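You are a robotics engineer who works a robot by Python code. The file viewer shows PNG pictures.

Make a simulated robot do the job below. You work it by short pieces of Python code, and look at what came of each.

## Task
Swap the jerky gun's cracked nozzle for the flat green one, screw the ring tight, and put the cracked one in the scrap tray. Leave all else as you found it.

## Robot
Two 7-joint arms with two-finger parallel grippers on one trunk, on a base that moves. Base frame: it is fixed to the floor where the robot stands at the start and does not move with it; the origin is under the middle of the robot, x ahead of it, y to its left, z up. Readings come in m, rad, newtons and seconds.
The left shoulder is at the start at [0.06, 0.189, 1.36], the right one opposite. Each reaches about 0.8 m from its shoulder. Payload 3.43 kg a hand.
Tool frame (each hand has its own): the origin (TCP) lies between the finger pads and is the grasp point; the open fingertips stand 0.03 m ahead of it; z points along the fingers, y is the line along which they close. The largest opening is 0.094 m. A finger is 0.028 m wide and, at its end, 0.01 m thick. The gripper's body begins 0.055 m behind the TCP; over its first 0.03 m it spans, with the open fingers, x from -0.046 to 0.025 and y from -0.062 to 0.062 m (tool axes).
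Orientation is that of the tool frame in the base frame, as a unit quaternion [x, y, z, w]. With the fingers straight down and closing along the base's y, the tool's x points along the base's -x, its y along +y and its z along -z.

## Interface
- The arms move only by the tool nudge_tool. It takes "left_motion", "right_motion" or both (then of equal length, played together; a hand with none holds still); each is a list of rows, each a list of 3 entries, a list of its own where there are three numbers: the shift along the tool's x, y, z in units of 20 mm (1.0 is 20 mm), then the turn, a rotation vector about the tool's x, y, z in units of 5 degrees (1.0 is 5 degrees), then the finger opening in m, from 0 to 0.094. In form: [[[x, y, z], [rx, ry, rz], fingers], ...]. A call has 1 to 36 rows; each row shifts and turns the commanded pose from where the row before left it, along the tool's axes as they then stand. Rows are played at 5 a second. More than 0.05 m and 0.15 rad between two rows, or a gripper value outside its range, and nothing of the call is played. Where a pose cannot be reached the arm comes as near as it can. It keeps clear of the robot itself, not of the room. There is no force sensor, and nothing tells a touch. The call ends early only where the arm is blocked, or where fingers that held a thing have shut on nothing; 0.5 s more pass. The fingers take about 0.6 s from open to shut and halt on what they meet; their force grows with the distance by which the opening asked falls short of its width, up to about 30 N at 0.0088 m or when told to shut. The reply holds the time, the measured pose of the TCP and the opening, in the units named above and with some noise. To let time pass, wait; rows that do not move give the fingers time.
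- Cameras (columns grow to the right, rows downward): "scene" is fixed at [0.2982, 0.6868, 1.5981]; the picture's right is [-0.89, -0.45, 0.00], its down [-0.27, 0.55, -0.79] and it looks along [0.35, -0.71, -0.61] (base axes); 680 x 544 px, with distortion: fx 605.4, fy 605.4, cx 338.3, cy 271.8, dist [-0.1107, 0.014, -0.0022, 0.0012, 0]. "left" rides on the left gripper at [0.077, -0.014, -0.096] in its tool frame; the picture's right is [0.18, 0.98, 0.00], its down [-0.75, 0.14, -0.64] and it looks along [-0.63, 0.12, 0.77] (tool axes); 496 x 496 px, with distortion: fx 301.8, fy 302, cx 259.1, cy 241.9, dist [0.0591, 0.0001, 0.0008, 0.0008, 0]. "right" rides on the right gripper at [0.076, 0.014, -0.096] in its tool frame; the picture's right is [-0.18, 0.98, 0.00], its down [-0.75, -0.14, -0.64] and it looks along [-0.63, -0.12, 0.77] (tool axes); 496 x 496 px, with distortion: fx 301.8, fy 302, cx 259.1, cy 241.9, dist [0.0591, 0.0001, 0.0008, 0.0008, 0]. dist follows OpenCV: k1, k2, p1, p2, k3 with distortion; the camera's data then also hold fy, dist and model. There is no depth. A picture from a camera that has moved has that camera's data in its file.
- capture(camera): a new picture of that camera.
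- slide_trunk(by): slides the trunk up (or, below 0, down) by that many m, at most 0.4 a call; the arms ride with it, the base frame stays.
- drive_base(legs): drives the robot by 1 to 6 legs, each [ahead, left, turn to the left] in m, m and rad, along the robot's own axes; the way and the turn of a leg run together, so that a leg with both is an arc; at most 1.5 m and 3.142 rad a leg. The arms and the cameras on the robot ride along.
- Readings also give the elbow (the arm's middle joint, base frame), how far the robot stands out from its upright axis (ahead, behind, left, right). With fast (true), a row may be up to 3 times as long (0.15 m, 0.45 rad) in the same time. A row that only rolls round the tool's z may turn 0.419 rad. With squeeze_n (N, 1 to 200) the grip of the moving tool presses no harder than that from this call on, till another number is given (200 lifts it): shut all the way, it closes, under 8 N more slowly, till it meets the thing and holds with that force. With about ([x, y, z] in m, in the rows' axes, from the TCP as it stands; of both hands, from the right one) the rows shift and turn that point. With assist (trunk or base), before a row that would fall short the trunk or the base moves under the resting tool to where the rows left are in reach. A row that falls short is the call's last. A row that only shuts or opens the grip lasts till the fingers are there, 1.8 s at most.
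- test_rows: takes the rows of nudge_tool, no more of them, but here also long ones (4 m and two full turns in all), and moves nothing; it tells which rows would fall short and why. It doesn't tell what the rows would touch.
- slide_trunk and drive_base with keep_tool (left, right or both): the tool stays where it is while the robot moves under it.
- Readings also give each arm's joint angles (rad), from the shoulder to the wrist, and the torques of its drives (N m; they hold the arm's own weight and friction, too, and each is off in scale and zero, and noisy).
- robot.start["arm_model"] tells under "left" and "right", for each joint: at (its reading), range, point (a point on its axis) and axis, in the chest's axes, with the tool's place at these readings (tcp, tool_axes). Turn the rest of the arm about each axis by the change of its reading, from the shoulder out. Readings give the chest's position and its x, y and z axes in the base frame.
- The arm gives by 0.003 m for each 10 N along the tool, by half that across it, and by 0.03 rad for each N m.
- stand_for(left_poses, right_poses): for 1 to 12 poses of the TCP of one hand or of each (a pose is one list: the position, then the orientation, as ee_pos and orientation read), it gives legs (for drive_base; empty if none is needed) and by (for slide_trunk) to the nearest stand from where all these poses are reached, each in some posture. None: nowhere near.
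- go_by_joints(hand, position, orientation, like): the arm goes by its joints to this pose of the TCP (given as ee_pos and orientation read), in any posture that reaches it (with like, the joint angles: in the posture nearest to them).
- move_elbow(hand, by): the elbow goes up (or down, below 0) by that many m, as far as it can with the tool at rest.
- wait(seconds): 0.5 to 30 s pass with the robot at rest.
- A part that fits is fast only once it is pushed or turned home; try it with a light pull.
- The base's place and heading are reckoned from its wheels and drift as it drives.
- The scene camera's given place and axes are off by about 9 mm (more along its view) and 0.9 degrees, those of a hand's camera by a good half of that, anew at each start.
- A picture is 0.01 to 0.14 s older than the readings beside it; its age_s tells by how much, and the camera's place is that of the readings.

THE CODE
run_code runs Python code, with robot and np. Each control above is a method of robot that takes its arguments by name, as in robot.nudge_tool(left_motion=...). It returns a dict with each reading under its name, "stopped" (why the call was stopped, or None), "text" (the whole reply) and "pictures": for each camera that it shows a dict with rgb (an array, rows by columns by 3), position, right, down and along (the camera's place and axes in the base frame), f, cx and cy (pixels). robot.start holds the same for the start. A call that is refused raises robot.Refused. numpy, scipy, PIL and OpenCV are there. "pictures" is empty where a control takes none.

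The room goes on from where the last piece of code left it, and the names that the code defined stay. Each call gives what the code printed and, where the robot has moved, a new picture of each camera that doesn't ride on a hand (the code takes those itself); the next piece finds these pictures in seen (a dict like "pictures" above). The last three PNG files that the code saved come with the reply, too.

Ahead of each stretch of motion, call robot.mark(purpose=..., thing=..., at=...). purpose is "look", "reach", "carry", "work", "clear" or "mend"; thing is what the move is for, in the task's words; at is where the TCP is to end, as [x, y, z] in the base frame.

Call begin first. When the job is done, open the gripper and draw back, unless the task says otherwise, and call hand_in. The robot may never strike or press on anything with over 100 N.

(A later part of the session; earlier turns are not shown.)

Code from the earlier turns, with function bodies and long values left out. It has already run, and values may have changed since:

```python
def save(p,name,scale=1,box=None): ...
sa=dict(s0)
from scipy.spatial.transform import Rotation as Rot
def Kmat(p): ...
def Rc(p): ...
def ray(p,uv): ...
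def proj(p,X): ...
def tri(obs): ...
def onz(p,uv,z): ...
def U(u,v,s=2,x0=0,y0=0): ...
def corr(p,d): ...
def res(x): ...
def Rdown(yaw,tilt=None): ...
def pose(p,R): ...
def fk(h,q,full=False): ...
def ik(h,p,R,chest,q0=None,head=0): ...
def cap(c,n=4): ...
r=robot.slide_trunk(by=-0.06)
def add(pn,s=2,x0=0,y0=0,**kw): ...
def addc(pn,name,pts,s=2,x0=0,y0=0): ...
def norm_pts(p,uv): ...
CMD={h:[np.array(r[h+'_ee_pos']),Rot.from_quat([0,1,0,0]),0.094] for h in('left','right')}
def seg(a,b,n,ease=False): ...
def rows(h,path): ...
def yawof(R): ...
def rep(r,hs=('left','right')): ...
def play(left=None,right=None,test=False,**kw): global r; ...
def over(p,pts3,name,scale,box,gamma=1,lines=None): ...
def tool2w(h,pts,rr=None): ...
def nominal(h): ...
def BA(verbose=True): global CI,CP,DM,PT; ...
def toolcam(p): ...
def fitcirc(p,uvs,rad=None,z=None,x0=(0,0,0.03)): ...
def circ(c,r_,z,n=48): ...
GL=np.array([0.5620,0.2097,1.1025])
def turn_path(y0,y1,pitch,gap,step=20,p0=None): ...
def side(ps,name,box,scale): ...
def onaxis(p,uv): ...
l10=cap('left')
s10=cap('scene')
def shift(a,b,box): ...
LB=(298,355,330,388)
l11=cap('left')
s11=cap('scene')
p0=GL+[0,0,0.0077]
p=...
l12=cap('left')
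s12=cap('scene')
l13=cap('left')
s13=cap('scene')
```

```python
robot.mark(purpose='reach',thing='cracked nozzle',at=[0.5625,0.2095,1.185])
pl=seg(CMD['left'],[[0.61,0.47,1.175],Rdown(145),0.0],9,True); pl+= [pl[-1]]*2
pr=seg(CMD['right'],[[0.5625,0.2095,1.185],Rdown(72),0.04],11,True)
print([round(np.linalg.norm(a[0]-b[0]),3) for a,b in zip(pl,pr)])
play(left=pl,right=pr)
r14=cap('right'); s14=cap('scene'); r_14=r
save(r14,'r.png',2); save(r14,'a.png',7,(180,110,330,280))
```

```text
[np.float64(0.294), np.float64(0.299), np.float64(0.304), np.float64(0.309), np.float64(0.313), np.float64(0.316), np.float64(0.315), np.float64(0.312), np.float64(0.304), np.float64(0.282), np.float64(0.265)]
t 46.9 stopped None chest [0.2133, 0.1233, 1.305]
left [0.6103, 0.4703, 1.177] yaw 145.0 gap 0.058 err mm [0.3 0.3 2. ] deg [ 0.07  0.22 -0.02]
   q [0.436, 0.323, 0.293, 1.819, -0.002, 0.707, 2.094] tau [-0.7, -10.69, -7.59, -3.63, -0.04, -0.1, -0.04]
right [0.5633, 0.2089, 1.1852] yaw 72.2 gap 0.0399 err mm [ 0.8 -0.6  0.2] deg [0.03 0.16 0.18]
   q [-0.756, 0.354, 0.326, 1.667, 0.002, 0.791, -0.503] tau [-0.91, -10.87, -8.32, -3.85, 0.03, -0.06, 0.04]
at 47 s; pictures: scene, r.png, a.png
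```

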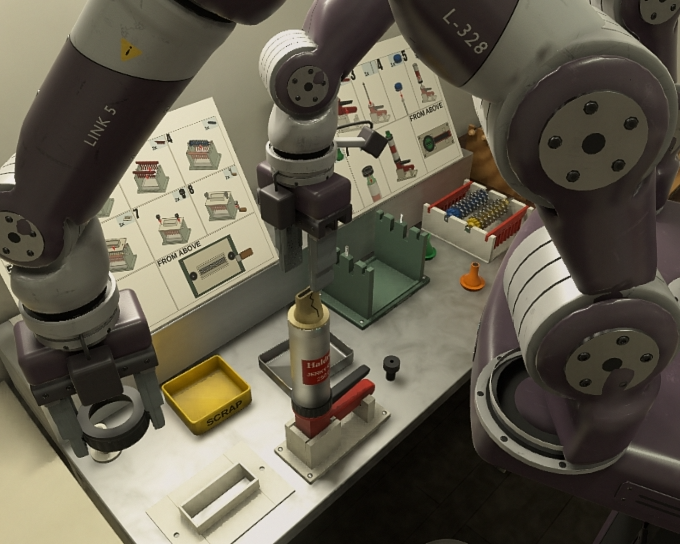

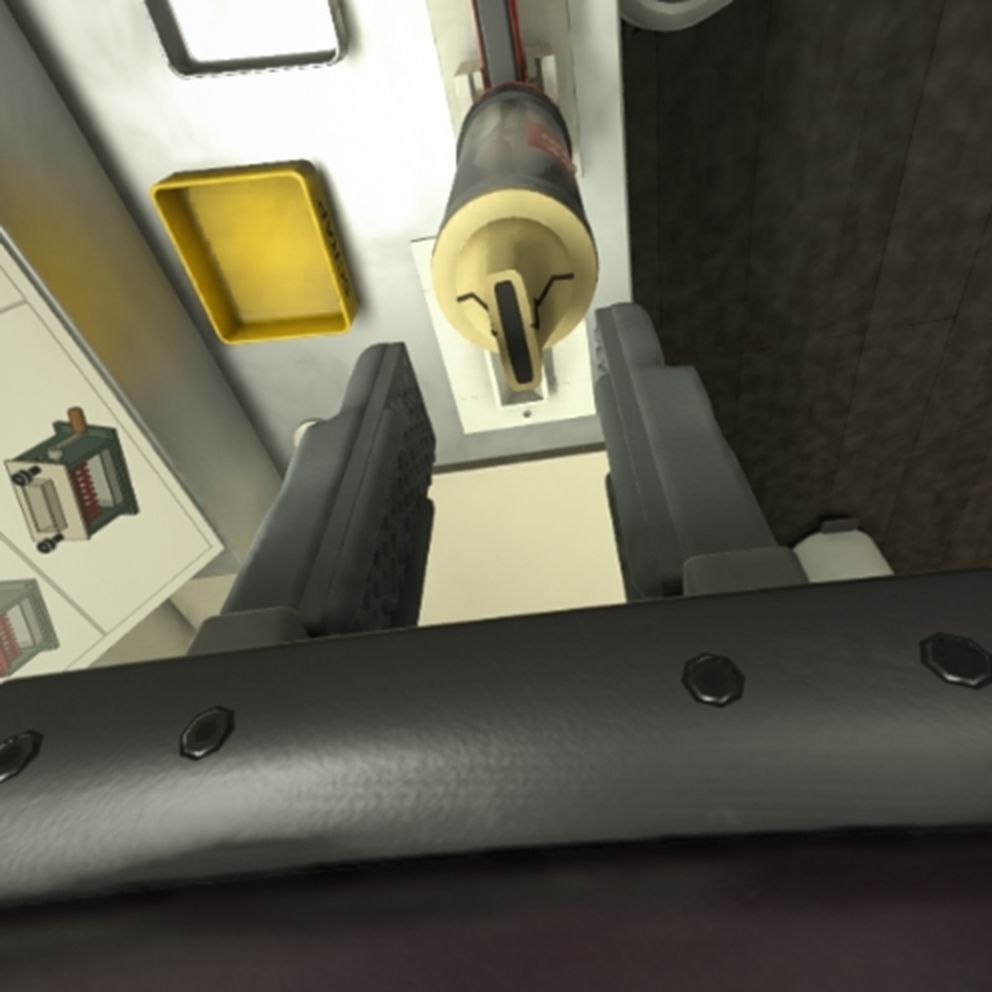

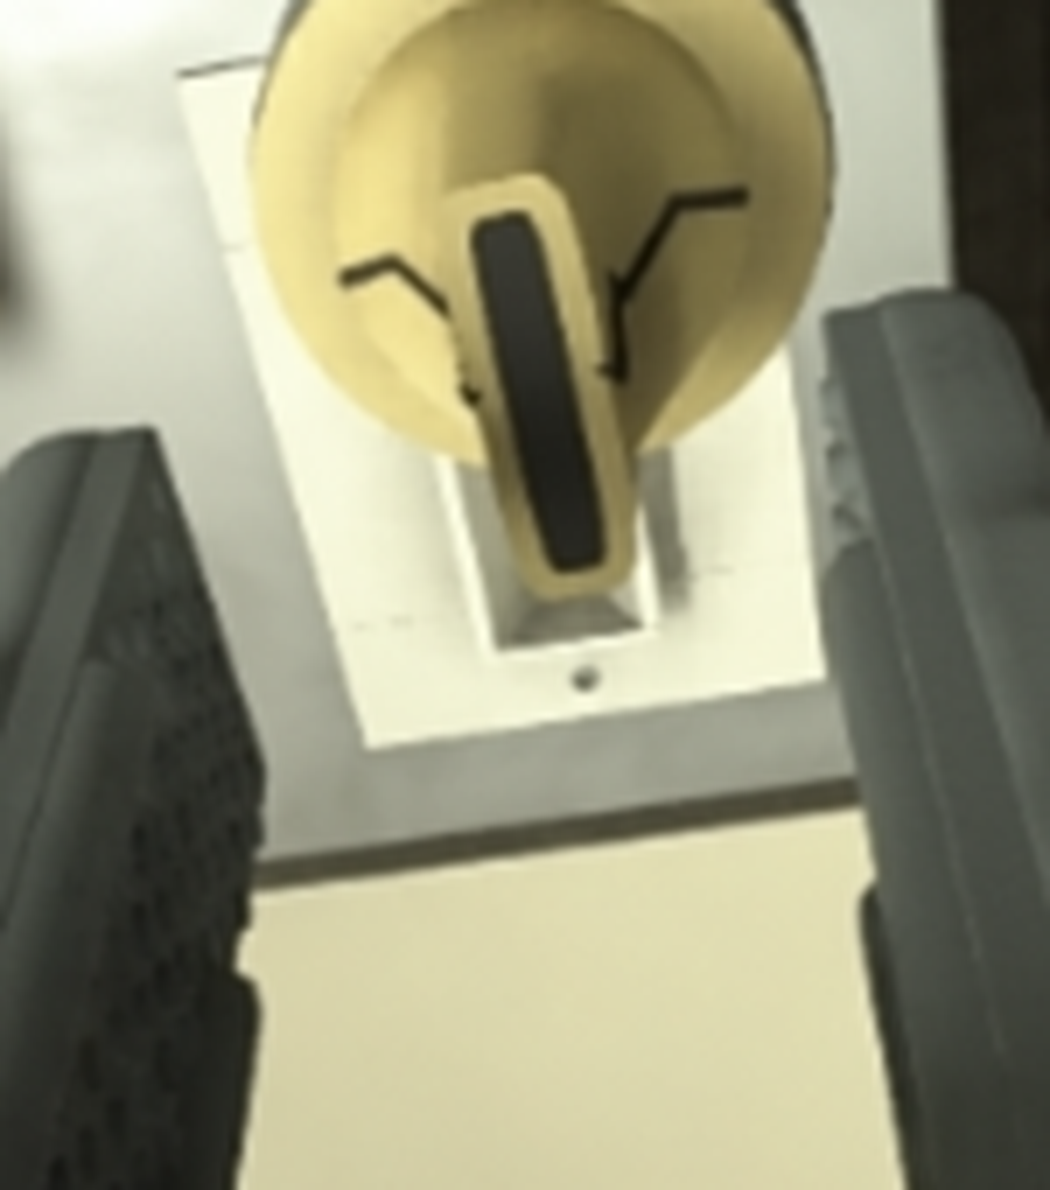

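```python
tc=toolcam(r14)
zt_=r['right_ee_pos'][2]-1.1333
e1=onz(tc,U(500,214,7,180,110),zt_);e2=onz(tc,U(578,572,7,180,110),zt_)
print(zt_,e1,e2,(e1+e2)/2,np.degrees(np.arctan2((e1-e2)[1],(e1-e2)[0])),np.linalg.norm(e1-e2))
fl14=[U(u,v,7,180,110) for u,v in [(250,180),(270,300),(340,400),(440,458),(680,437),(780,340),(825,220),(826,130),(785,15),(300,20)]]
print('flange',fitcirc(tc,fl14,z=zt_+0.036,x0=(0,0,0.025)))
cr=corr(r14,DM['r'])
for nm,ob in {'FR':[(cr,U(153,186)),(CP['l3'],U(891,229)),(CP['s0'],U(322,775))],}.items(): pass
TR={'FR':[(cr,U(153,186)),(CP['l3'],U(768,349)),(CP['s0'],U(436,710))],'NR':[(cr,U(303,170)),(CP['l3'],U(677,285)),(CP['s0'],U(504,775))],
'NL':[(cr,U(349,331)),(CP['l3'],U(790,147)),(CP['s0'],U(388,848))],'FL':[(cr,U(222,343)),(CP['l3'],U(891,229)),(CP['s0'],U(323,775))]}
TRP={k:tri(o) for k,o in TR.items()}
for k in TRP: print(k,TRP[k])
TC=np.mean([v[0] for v in TRP.values()],0);print(TC)
```

```text
0.05190000000000006 [0.0146 0.0011 0.0519] [-0.0141  0.0017  0.0519] [0.0003 0.0014 0.0519] -1.2507552303836698 0.028724303536486223
flange (array([0.0004, 0.0013, 0.025 ]), np.float64(0.00026638392110619915))
FR (array([0.7831, 0.1358, 0.8526]), [array([-1.2,  1.3]), array([-1. ,  0.3]), array([0.2, 0.7])])
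NR (array([0.6932, 0.1716, 0.8538]), [array([-0.9,  1.9]), array([-1.7,  1.6]), array([-0.2,  1.2])])
NL (array([0.734 , 0.2696, 0.852 ]), [array([ 0.5, -0.2]), array([0.1, 0.5]), array([-0.3,  0. ])])
FL (array([0.8262, 0.234 , 0.8496]), [array([ 0.2, -0. ]), array([-0.5,  0.2]), array([-0.4, -0.2])])
[0.7591 0.2027 0.852 ]
at 47 s; pictures: none, as the robot has not moved
```

```python
GR=CMD['right'][0]+CMD['right'][1].apply([0.0003,0.0013,0]); GR[2]=1.1480
print(GR)
robot.mark(purpose='reach',thing='cracked nozzle',at=[float(v) for v in GR])
p=seg(CMD['right'],[GR,Rdown(72.6),0.028],4,True)+[[GR,Rdown(72.6),0.0]]
play(right=p,squeeze_n=20)
r15=cap('right'); s15=cap('scene'); r_15=r
if 0.005<r['right_finger_gap']<0.02:
    robot.mark(purpose='carry',thing='cracked nozzle',at=[float(GR[0]),float(GR[1]),1.183])
    play(right=seg(CMD['right'],[GR+[0,0,0.03],Rdown(72.6),0.0],5,True))
r16=cap('right'); s16=cap('scene'); r_16=r
side([r15,r16],'a.png',(170,70,340,300),4)
side([s15,s16],'b.png',(270,240,350,400),7)
print(shift(sa,s15,LB),shift(sa,s16,LB),r['left_finger_gap'])
```

```text
[0.5612 0.2096 1.148 ]
t 49.5 stopped None chest [0.2135, 0.1234, 1.305]
right [0.5612, 0.2082, 1.1477] yaw 72.4 gap 0.0103 err mm [ 0.  -1.4 -0.3] deg [-0.18 -0.14 -0.17]
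   q [-0.763, 0.403, 0.375, 1.672, -0.007, 0.688, -0.497] tau [-0.02, -11.05, -8.31, -3.5, -0.05, -0.07, -0.07]
t 50.9 stopped None chest [0.2132, 0.1233, 1.305]
right [0.5603, 0.2087, 1.1794] yaw 72.6 gap 0.0103 err mm [-0.9 -0.9  1.4] deg [-0.32  0.05 -0.01]
   q [-0.764, 0.36, 0.339, 1.67, -0.005, 0.773, -0.497] tau [-0.41, -10.83, -8.87, -3.95, 0.07, 0.06, -0.01]
(array([0.4 , 0.34]), 0.982) (array([0.32, 0.22]), 0.983) 0.058
at 51 s; pictures: scene, a.png, b.png
```

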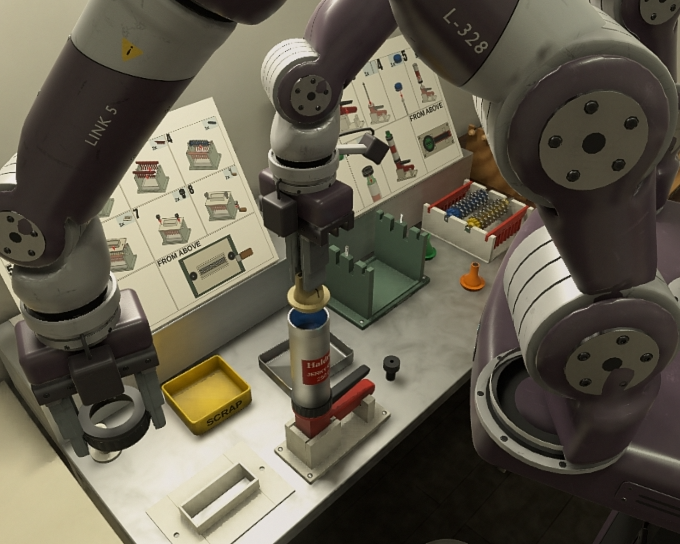

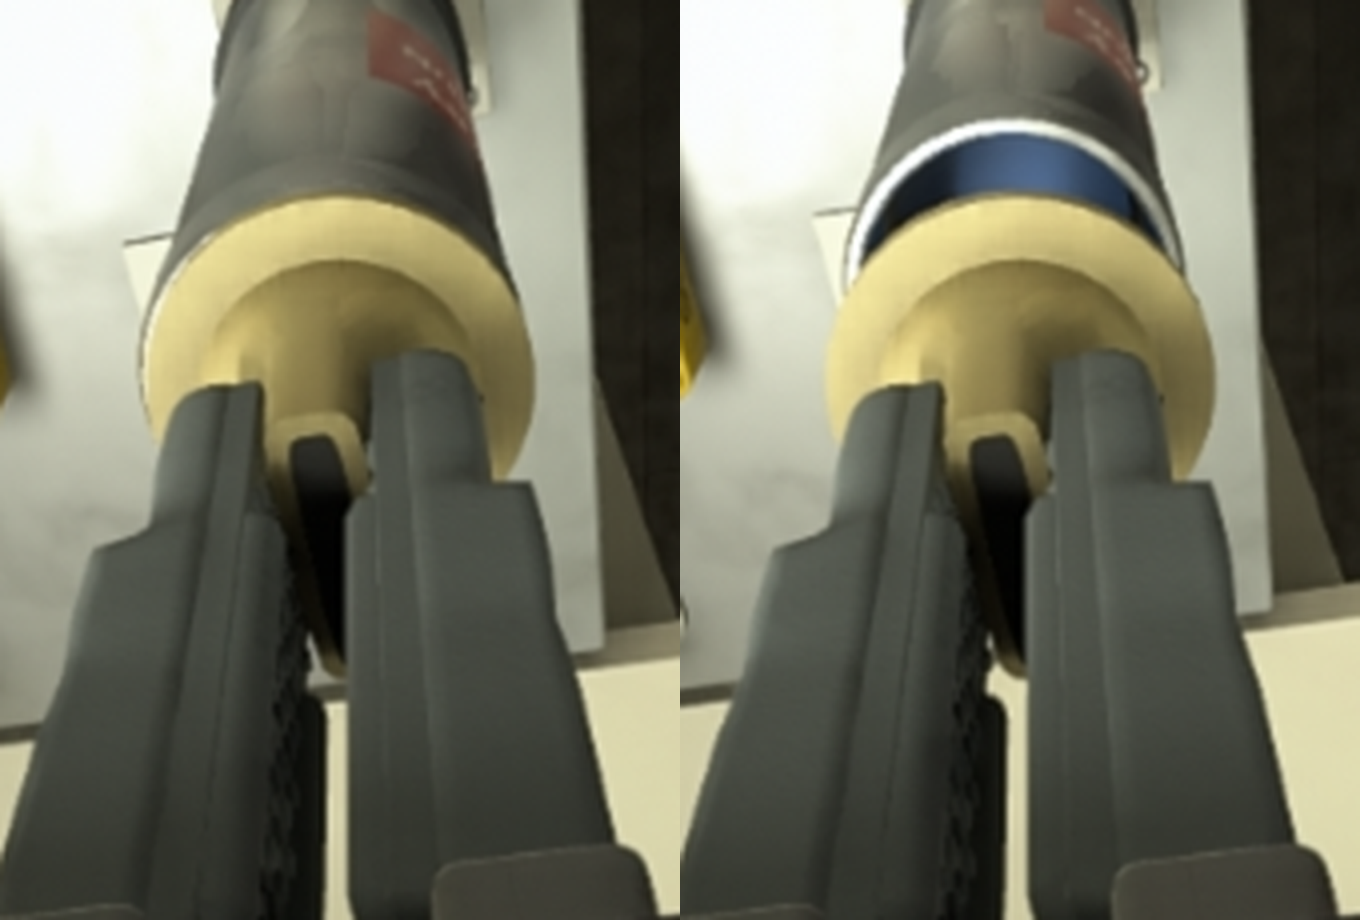

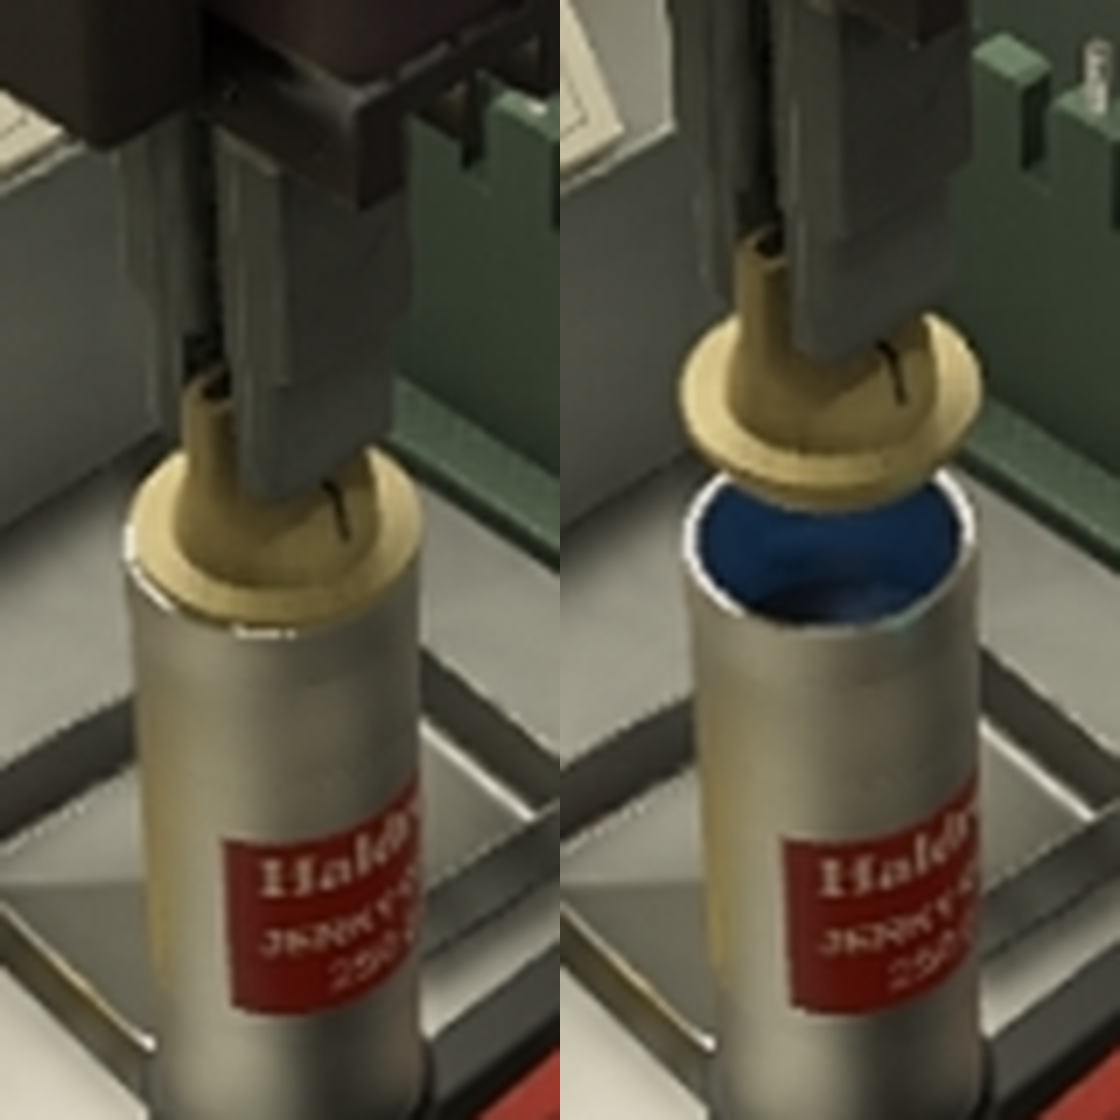

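```python
nv=np.array([np.cos(np.radians(-18)),np.sin(np.radians(-18)),0]); tv=np.array([-nv[1],nv[0],0])
for ob in ([(CP['s0'],U(555,520)),(CP['r1'],U(396,457))],[(CP['s0'],U(120,765)),(cr,U(225,548))]):
    X,e=tri(ob); print('card',X,e,X@nv)
print('tray n',TC@nv)
q=dict(CP['s0']);q['rgb']=s16['rgb']; c=np.array([0.5613,0.2093])
over(q,np.r_[circ(c,0.025,1.1285),circ(c,0.022,1.119),circ(c,0.0225,1.096)],'a.png',14,(280,275,340,340),0.8)
def bez(a,ctrl,b,n,rot=None):
    P=np.array([a[0]]+list(ctrl)+[b[0]],float); out=[]; rv=(b[1]*a[1].inv()).as_rotvec()
    def at(t):
        Q=P.copy()
        while len(Q)>1: Q=Q[:-1]*(1-t)+Q[1:]*t
        return Q[0]
    ts=np.linspace(0,1,300); X=np.array([at(t) for t in ts]); L=np.r_[0,np.cumsum(np.linalg.norm(np.diff(X,axis=0),axis=1))]
    for i in range(1,n+1):
        s=i/n; s=0.35*s+0.65*(3*s*s-2*s**3); t=np.interp(s*L[-1],L,ts); u=s if rot is None else rot(s)
        out.append([at(t),Rot.from_rotvec(rv*u)*a[1],a[2]+(b[2]-a[2])*s])
    return out
RT=Rdown(72.6,5*np.array([0.48,-0.877,0]))
PTr=np.array([0.753,0.199,0.8285])-RT.apply([0,0,0.060]); print(PTr)
pth=bez(CMD['right'],[[0.735,0.195,1.185]],[PTr+[0,0,0.03],RT,0.0],15)
play(right=pth,test=True); play(right=pth+[[PTr,RT,0.0]],test=True)
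```

```text
card [ 0.7762 -0.0524  0.9297] [array([-0.4, -0.4]), array([-0.1, -0.6])] 0.7544544317284309
card [0.8996 0.3486 0.935 ] [array([0.5, 0.6]), array([-0.6,  0.5])] 0.7478380268623259
tray n 0.6593338520783149
[0.7484 0.1965 0.8883]
TEST: every row is in reach
TEST: every row is in reach
at 51 s; pictures: scene, a.png
```

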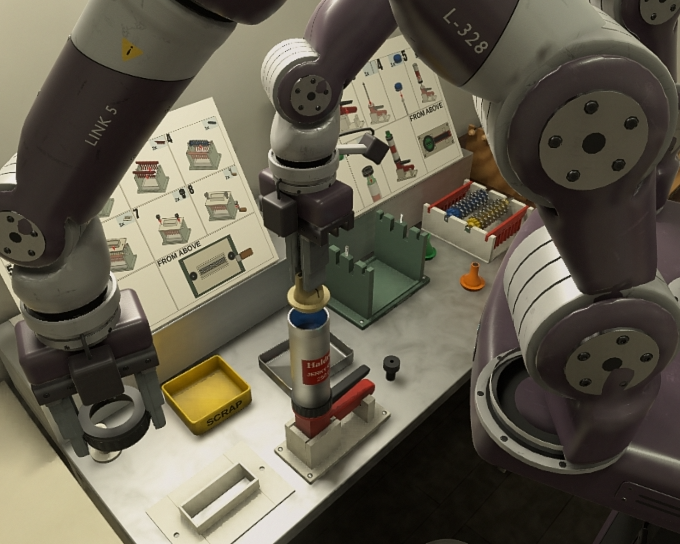

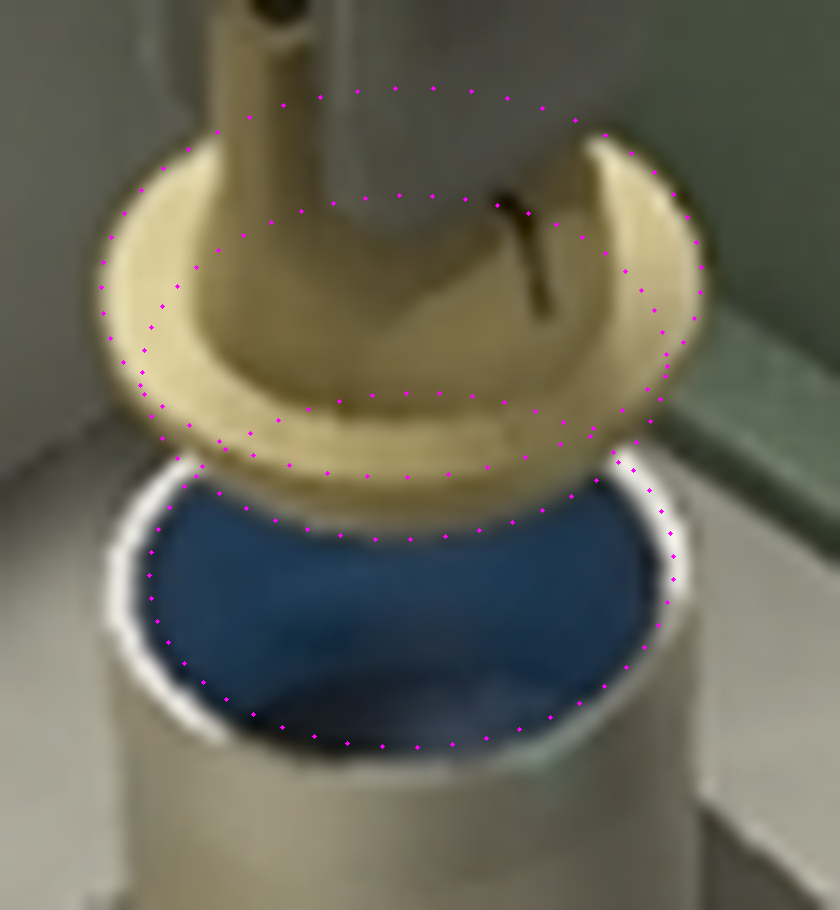

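```python
PTr=np.array([0.754,0.200,0.8275])-RT.apply([0,0,0.060])
robot.mark(purpose='carry',thing='cracked nozzle to the scrap tray',at=[float(v) for v in PTr])
pth=bez(CMD['right'],[[0.72,0.197,1.19],[0.75,0.197,1.10]],[PTr,RT,0.0],18)
play(right=pth)
r17=cap('right'); s17=cap('scene')
save(r17,'r.png',2); save(s17,'a.png',6,(140,290,290,450))
```

```text
t 54.9 stopped None chest [0.2129, 0.1234, 1.3062]
right [0.7493, 0.1965, 0.8879] yaw 72.7 gap 0.0104 err mm [-0.1 -1.   0.6] deg [-0.14 -0.07  0.22]
   q [-0.504, 1.517, 0.166, 0.686, -0.005, 0.684, -0.763] tau [-1.01, -16.98, -9.12, -3.99, -0.02, -0.21, 0.02]
at 55 s; pictures: scene, r.png, a.png
```

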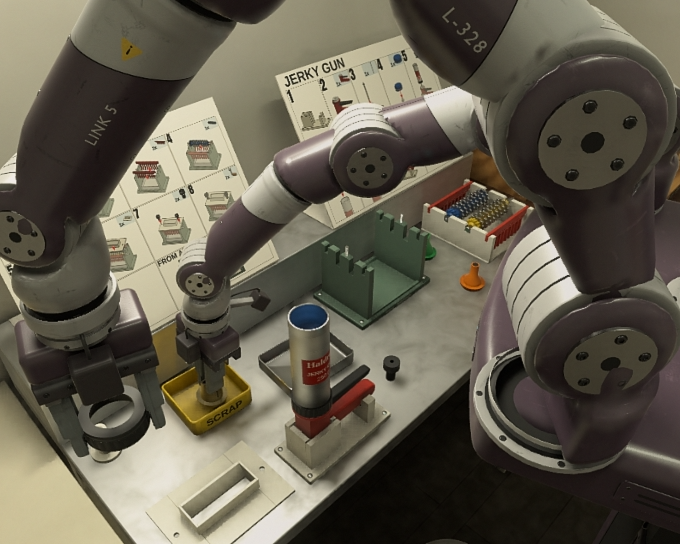

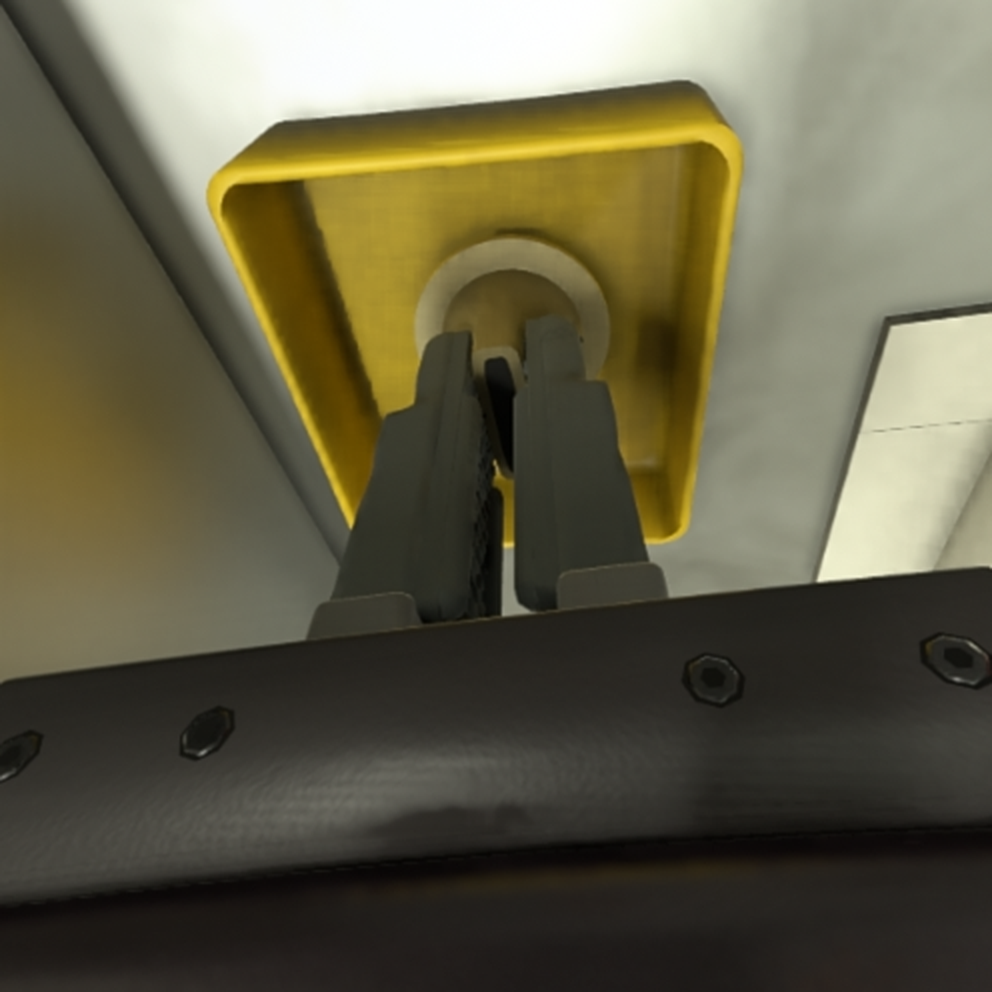

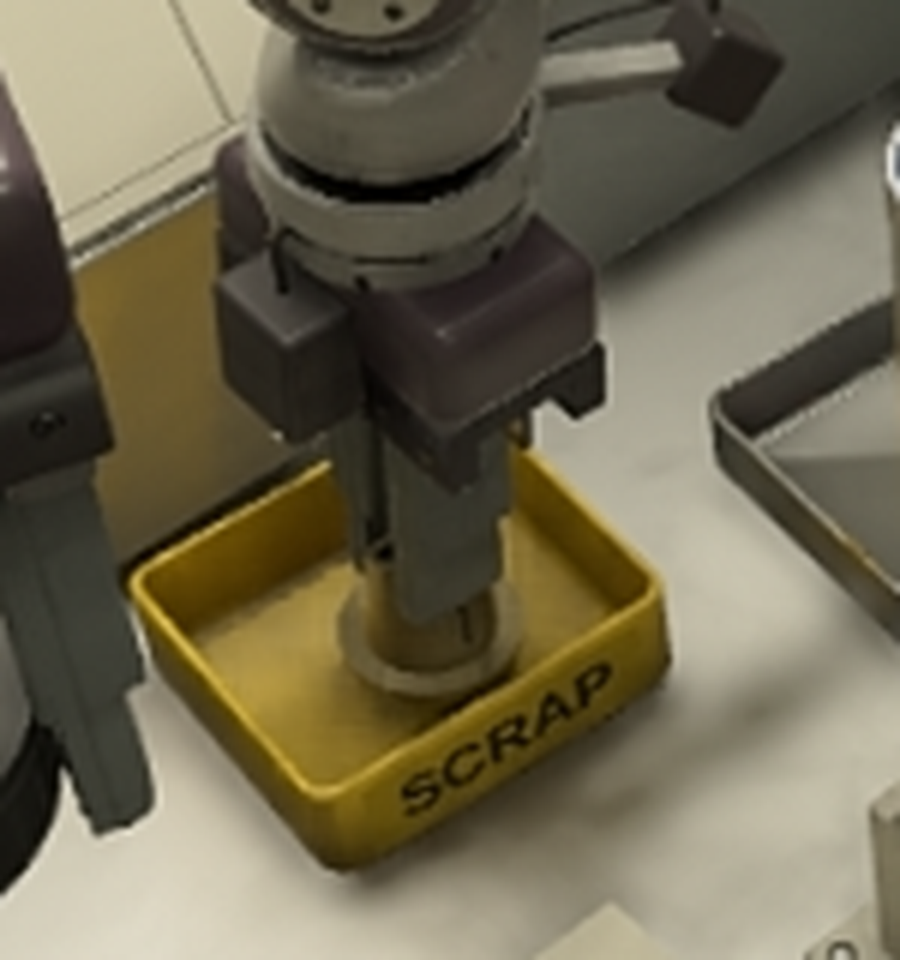

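```python
GN=onz(CP['s0'],U(318,505,7,380,180),0.832); print(GN,GN@nv,GN@tv)
robot.mark(purpose='clear',thing='cracked nozzle',at=[float(v) for v in PTr+[-0.005,-0.003,0.035]])
a=[PTr,RT,0.034]
play(right=[a]+seg(a,[PTr+[-0.004,-0.003,0.035],RT,0.034],2))
robot.mark(purpose='reach',thing='flat green nozzle',at=[float(GN[0]),float(GN[1]),0.99])
pth=bez(CMD['right'],[[0.73,0.17,1.09],[0.66,-0.08,1.07],[GN[0],GN[1]+0.0,1.11]],[[GN[0]-0.003,GN[1]-0.008,0.99],Rdown(80),0.034],20)
for q in pth: print(np.round([q[0]@nv,q[0]@tv,q[0][2]],3),end=' ')
print(max(np.linalg.norm(pth[i+1][0]-pth[i][0]) for i in range(len(pth)-1)))
play(right=pth)
r18=cap('right'); s18=cap('scene'); r_18=r
save(r18,'r.png',2); save(r18,'a.png',8,(190,50,330,190))
```

```text
[ 0.5839 -0.3244  0.832 ] 0.6555617543070277 -0.12813727099944425
t 56.2 stopped None chest [0.2126, 0.1233, 1.3061]
right [0.7451, 0.1928, 0.9229] yaw 72.7 gap 0.0336 err mm [-0.3 -1.7  0.6] deg [-0.14 -0.07  0.22]
   q [-0.503, 1.347, 0.234, 0.826, -0.007, 0.646, -0.763] tau [-0.98, -15.68, -9.37, -4.18, -0.07, -0.07, 0.09]
[0.648 0.412 0.936] [0.648 0.405 0.955] [0.647 0.393 0.977] [0.647 0.373 0.999] [0.647 0.346 1.018] [0.647 0.313 1.034] [0.648 0.276 1.047] [0.648 0.236 1.057] [0.649 0.195 1.064] [0.65  0.152 1.069] [0.651 0.109 1.072] [0.652 0.067 1.073] [0.653 0.026 1.072] [ 0.653 -0.013  1.068] [ 0.654 -0.049  1.062] [ 0.655 -0.081  1.053] [ 0.655 -0.107  1.039] [ 0.655 -0.125  1.022] [ 0.655 -0.134  1.004] [ 0.655 -0.137  0.99 ] 0.04288390206669128
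t 61.1 stopped None chest [0.2125, 0.1213, 1.3061]
right [0.5812, -0.3334, 0.989] yaw 80.0 gap 0.0336 err mm [ 0.3 -1.  -1. ] deg [ 0.24 -0.1   0.02]
   q [0.716, 0.784, 0.487, 1.484, 0.016, 0.389, -2.126] tau [-0.74, -13.56, -8.12, -2.31, -0.01, -0.06, 0.06]
at 61 s; pictures: scene, r.png, a.png
```

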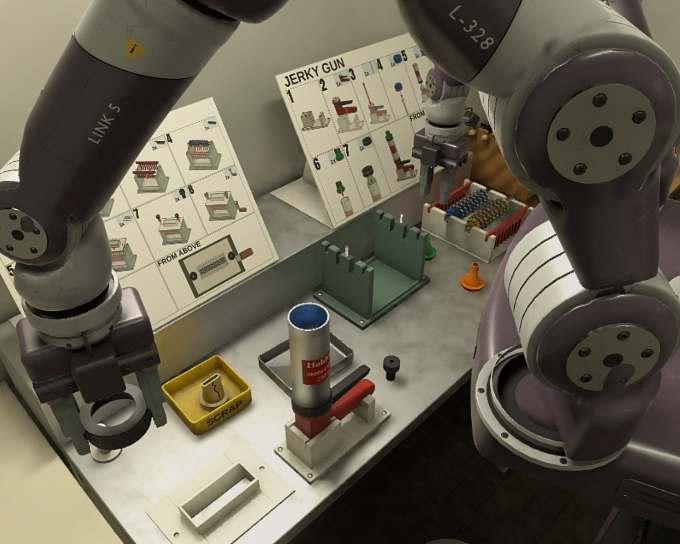

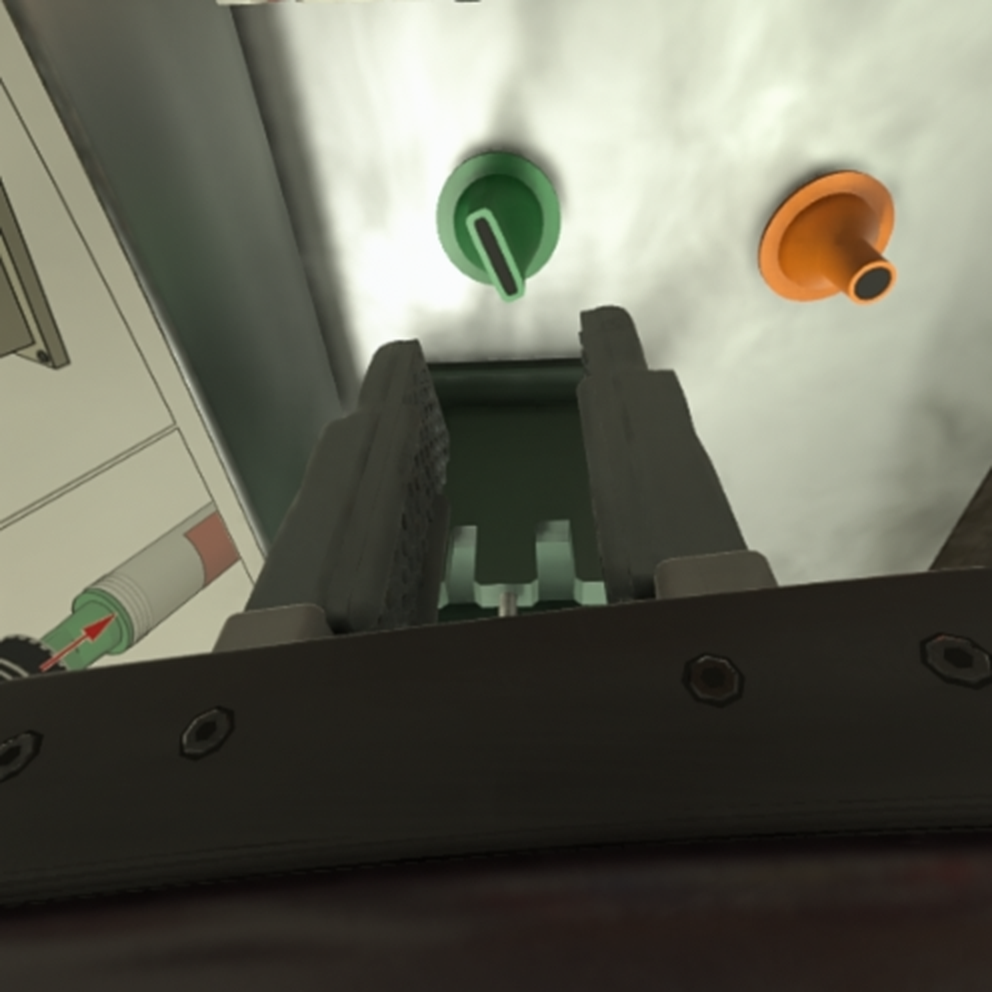

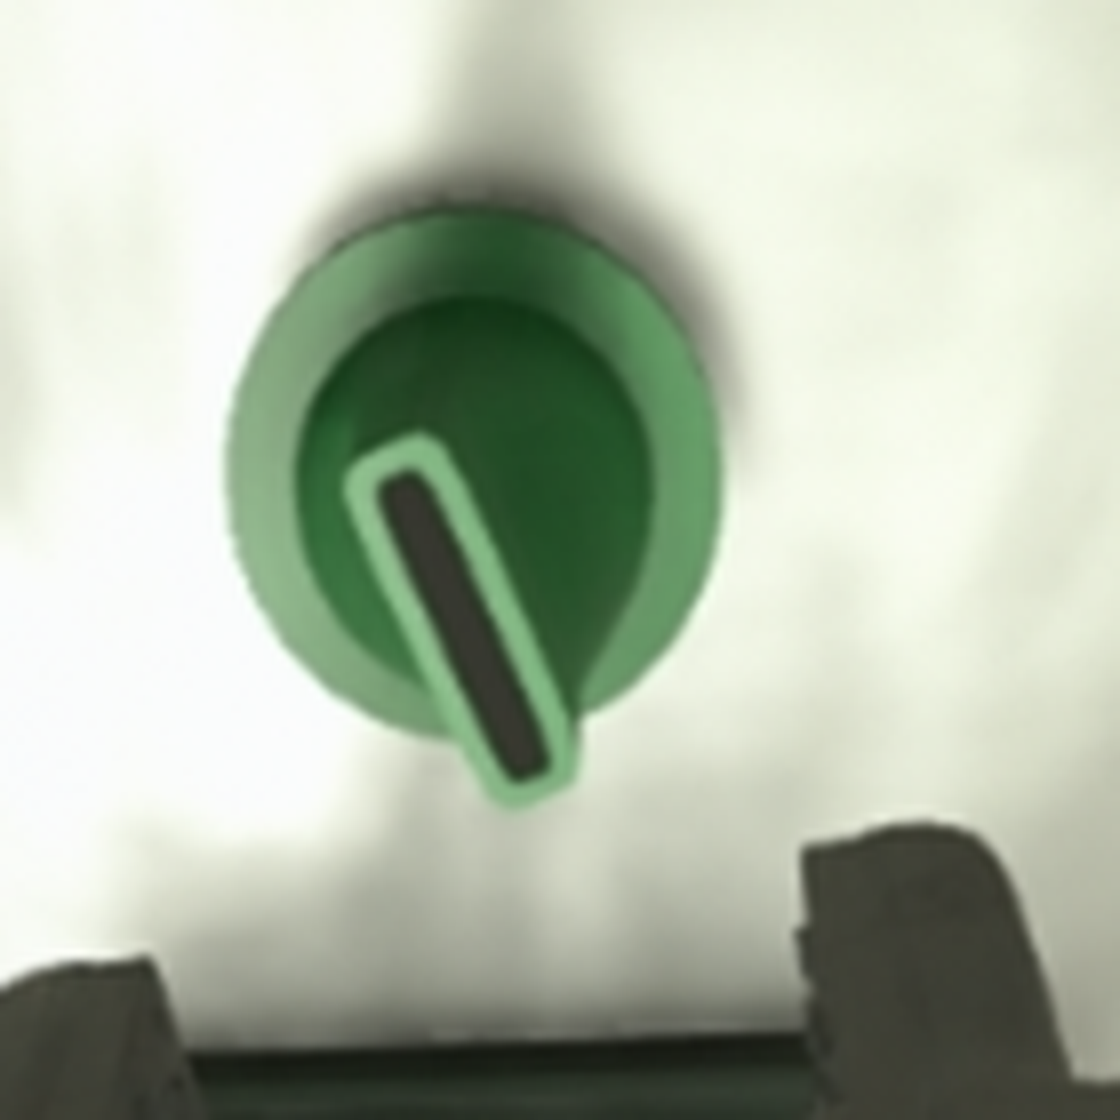

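```python
cr=corr(r18,DM['r'])
fl=[U(u,v,8,190,50) for u,v in [(224,470),(245,360),(310,270),(470,208),(600,248),(695,360),(722,480),(700,600),(630,690),(420,737),(320,685),(250,590)]]
for z in(0.828,0.832,0.836): print(z,fitcirc(cr,fl,z=z,x0=(0.58,-0.32,0.025)))
c,_=fitcirc(cr,fl,z=0.832,x0=(0.58,-0.32,0.025))
for z in (0.865,0.869,0.873):
    e1=onz(cr,U(396,476,8,190,50),z);e2=onz(cr,U(532,779,8,190,50),z)
    print(z,(e1+e2)/2,np.degrees(np.arctan2((e2-e1)[1],(e2-e1)[0])),np.linalg.norm(e1-e2))
print('orange',tri([(cr,U(873,282)),(CP['s0'],U(667,591,7,380,180)),(CP['r0'],U(242,334))]))
print('pin',proj(cr,PT['pinR']-[0,0,0.018])*2)
print('rack',[onz(CP['s0'],U(*q,7,380,180),z) for q,z in [((290,345),0.823),((757,582),0.823)]], tri([(CP['s0'],U(310,170,7,380,180)),(cr,U(218,4))]))
```

```text
0.828 (array([ 0.5886, -0.3301,  0.0251]), np.float64(0.00013819245095758107))
0.832 (array([ 0.5881, -0.3313,  0.0247]), np.float64(0.00013601124962449751))
0.836 (array([ 0.5876, -0.3324,  0.0243]), np.float64(0.00013383004829138623))
0.865 [ 0.5887 -0.3302  0.865 ] 93.372306332969 0.02877511333794505
0.869 [ 0.5881 -0.3315  0.869 ] 93.37230633296892 0.02824328599689204
0.873 [ 0.5875 -0.3329  0.873 ] 93.37230633296882 0.02771145865583903
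orange (array([ 0.4672, -0.2774,  0.8714]), [array([-0. ,  0.6]), array([-0.1,  0.4]), array([-0.6,  0.2])])
pin [[512.6318 598.0317]]
rack [array([ 0.6254, -0.4139,  0.823 ]), array([ 0.4563, -0.3597,  0.823 ])] (array([ 0.6266, -0.417 ,  0.8871]), [array([-0.3, -0.2]), array([ 1.3, -0.8])])
at 61 s; pictures: none, as the robot has not moved
```

```python
robot.mark(purpose='reach',thing='flat green nozzle',at=[0.588,-0.3305,0.883])
play(right=seg(CMD['right'],[[0.588,-0.3305,0.919],Rdown(93.4),0.03],5,True))
r19=cap('right'); r_19=r
save(r19,'a.png',8,(190,70,330,210))
```

```text
t 62.5 stopped None chest [0.2141, 0.1207, 1.3004]
right [0.5889, -0.33, 0.9185] yaw 93.5 gap 0.0306 err mm [ 0.9  0.5 -0.5] deg [0.23 0.41 0.09]
   q [0.695, 0.979, 0.494, 1.342, -0.005, 0.332, -2.321] tau [-0.19, -13.77, -7.42, -1.29, 0.05, -0.14, -0.02]
at 63 s; pictures: scene, a.png
```

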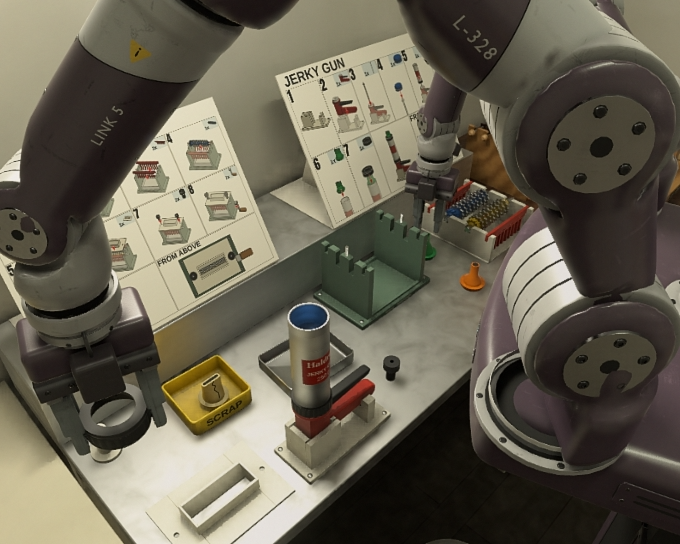

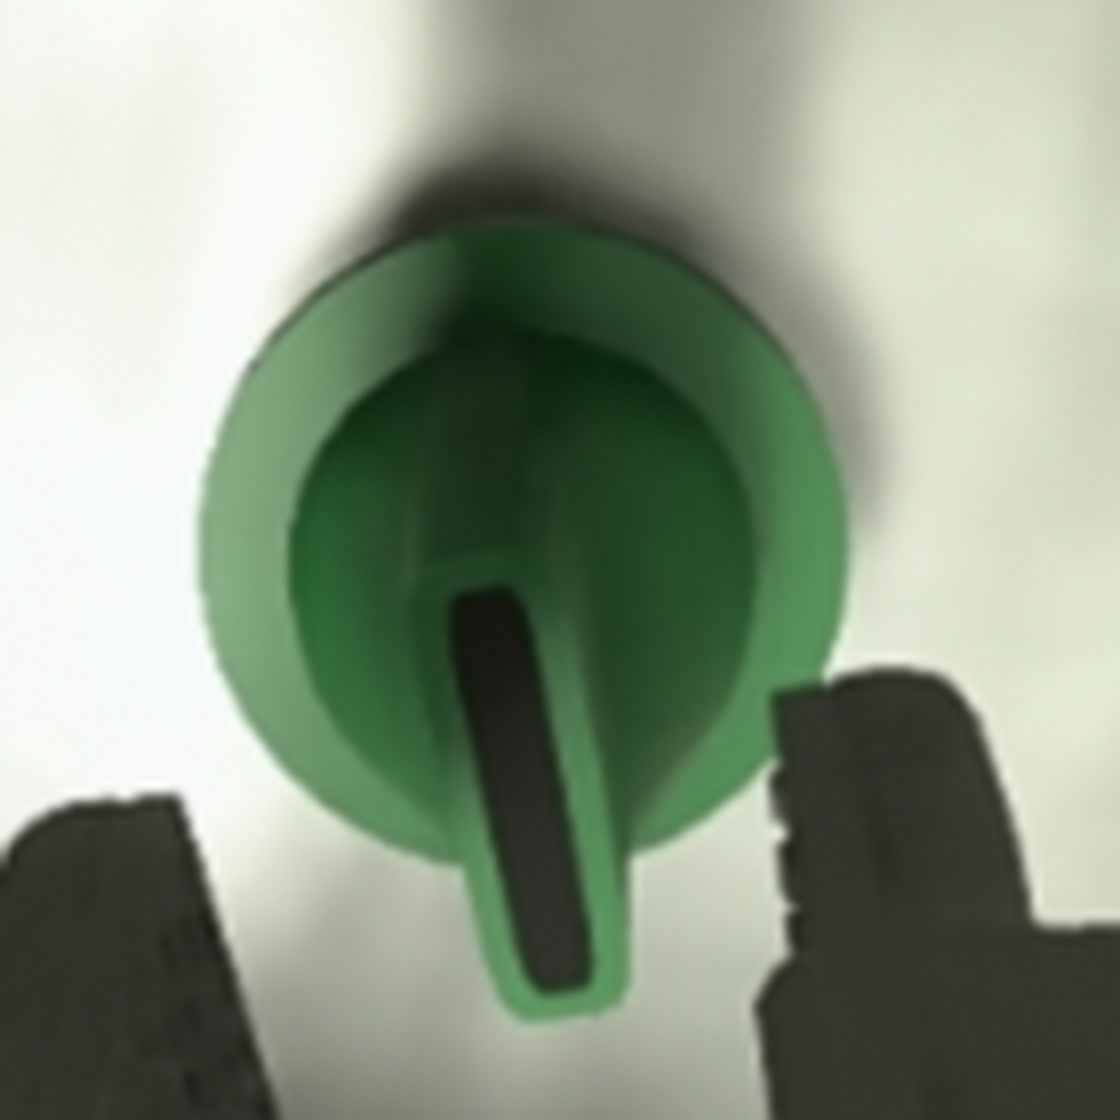

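```python
tc=toolcam(r19)
fl=[U(u,v,8,190,70) for u,v in [(198,550),(222,420),(310,300),(510,220),(680,258),(800,375),(848,540),(835,650),(720,810),(650,850),(430,860),(300,795),(220,670)]]
for z in(0.084,0.087,0.09): print(z,fitcirc(tc,fl,z=z,x0=(0,0,0.025)))
for z in (0.047,0.05,0.053):
    e1=onz(tc,U(482,589,8,190,70),z);e2=onz(tc,U(565,993,8,190,70),z)
    print(z,(e1+e2)/2,np.degrees(np.arctan2((e1-e2)[1],(e1-e2)[0])),np.linalg.norm(e1-e2))
c2=corr(r19,DM['r'])
print(tri([(cr,U(396,476,8,190,50)),(c2,U(482,589,8,190,70))]),tri([(cr,U(532,779,8,190,50)),(c2,U(565,993,8,190,70))]))
```

```text
0.084 (array([0.0007, 0.0004, 0.0242]), np.float64(0.0001968793356939876))
0.087 (array([-0.0004,  0.0002,  0.0246]), np.float64(0.00020023764379686936))
0.09 (array([-0.0016, -0.    ,  0.025 ]), np.float64(0.00020359595189977154))
0.047 [0.0014 0.0008 0.047 ] -0.3476720807968141 0.027673605112931304
0.05 [-0.0001  0.0005  0.05  ] -0.34767208079681117 0.028271420443395635
0.053 [-0.0016  0.0003  0.053 ] -0.3476720807968116 0.028869235773859976
(array([ 0.5886, -0.3454,  0.8656]), [array([ 0.8, -1.4]), array([-1.5,  1.5])]) (array([ 0.5867, -0.3169,  0.8662]), [array([ 0.9, -1.1]), array([-1.5,  1.1])])
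at 63 s; pictures: none, as the robot has not moved
```

```python
PG=CMD['right'][0]+CMD['right'][1].apply([-0.0007,0.0004,0.036]); RG=Rdown(93.6)
robot.mark(purpose='reach',thing='flat green nozzle',at=[float(v) for v in PG])
play(right=seg(CMD['right'],[PG,RG,0.026],4,True)+[[PG,RG,0.0]],squeeze_n=25)
r20=cap('right'); r_20=r
side([r16,r20],'a.png',(190,100,320,260),5)
```

```text
t 64.3 stopped None chest [0.2139, 0.1208, 1.3004]
right [0.587, -0.3299, 0.8833] yaw 93.5 gap 0.0103 err mm [-0.6 -0.1  0.3] deg [-0.01  0.32 -0.11]
   q [0.693, 1.086, 0.496, 1.265, -0.009, 0.295, -2.316] tau [-0.83, -13.46, -7.89, -1.95, -0.05, -0.08, 0.02]
at 64 s; pictures: scene, a.png
```

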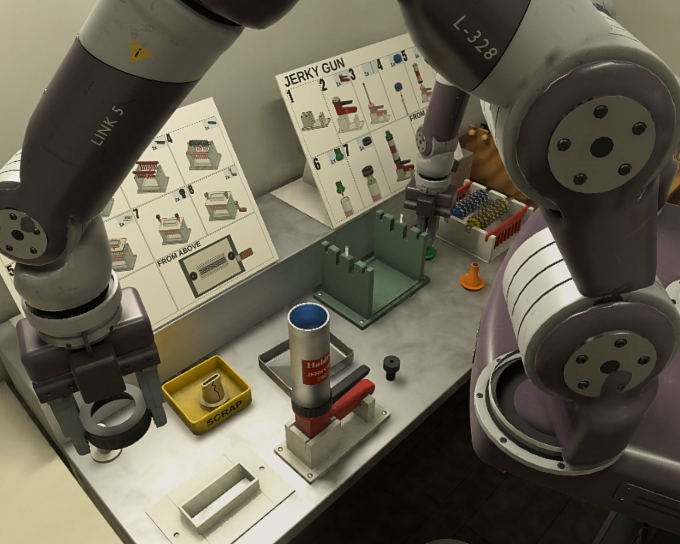

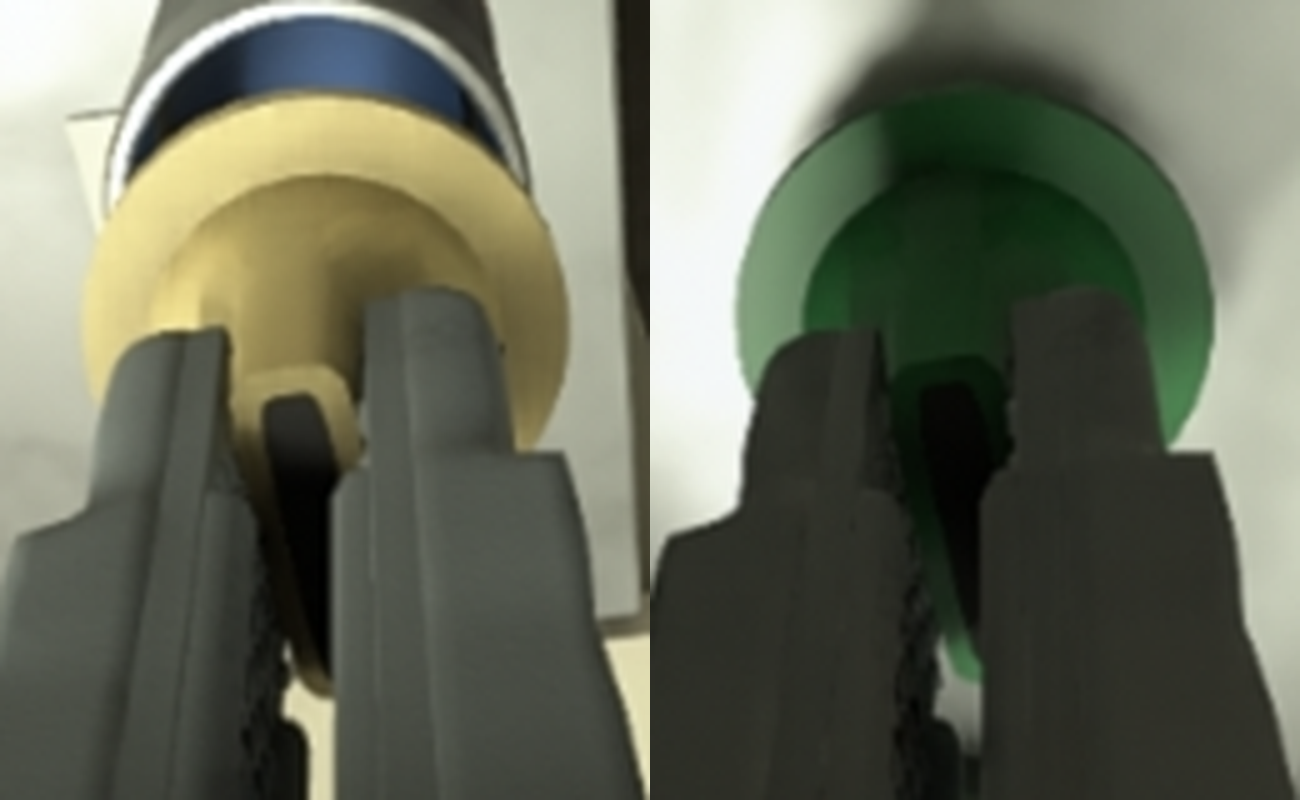

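```python
robot.mark(purpose='carry',thing='flat green nozzle',at=[float(GR[0]),float(GR[1]),1.149])
pth=bez(CMD['right'],[[0.587,-0.335,1.15],[0.585,-0.33,1.21],[0.565,0.08,1.22]],[GR+[0,0,0.03],Rdown(72.3),0.0],23)
for q in pth: print(np.round([q[0]@nv,q[0]@tv,q[0][2]],3),end=' ')
print(max(np.linalg.norm(pth[i+1][0]-pth[i][0]) for i in range(len(pth)-1)))
ok=all(q[0][2]>1.05 for q in pth if q[0]@tv>-0.10)
if ok: play(right=pth)
r21=cap('right'); s21=cap('scene'); r_21=r
side([r16,r21],'a.png',(190,80,320,200),6)
side([s16,s21],'b.png',(275,265,345,345),10)
```

```text
[ 0.661 -0.132  0.897] [ 0.661 -0.133  0.917] [ 0.661 -0.133  0.941] [ 0.661 -0.132  0.969] [ 0.66  -0.131  1.001] [ 0.658 -0.127  1.036] [ 0.654 -0.118  1.073] [ 0.648 -0.101  1.108] [ 0.637 -0.074  1.139] [ 0.624 -0.04   1.161] [ 0.609 -0.002  1.177] [0.594 0.038 1.187] [0.579 0.078 1.194] [0.564 0.118 1.198] [0.549 0.157 1.2  ] [0.535 0.195 1.2  ] [0.521 0.23  1.199] [0.509 0.263 1.197] [0.498 0.293 1.194] [0.488 0.32  1.19 ] [0.48  0.342 1.186] [0.474 0.36  1.182] [0.469 0.373 1.178] 0.04397850452423711
t 70.0 stopped None chest [0.2127, 0.1239, 1.3001]
right [0.5621, 0.2099, 1.1778] yaw 72.6 gap 0.0098 err mm [ 0.9  0.3 -0.2] deg [0.09 0.07 0.29]
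   q [-0.759, 0.344, 0.353, 1.656, 0.003, 0.787, -0.511] tau [-0.73, -11.05, -8.68, -3.92, -0.04, 0.01, 0.09]
at 70 s; pictures: scene, a.png, b.png
```

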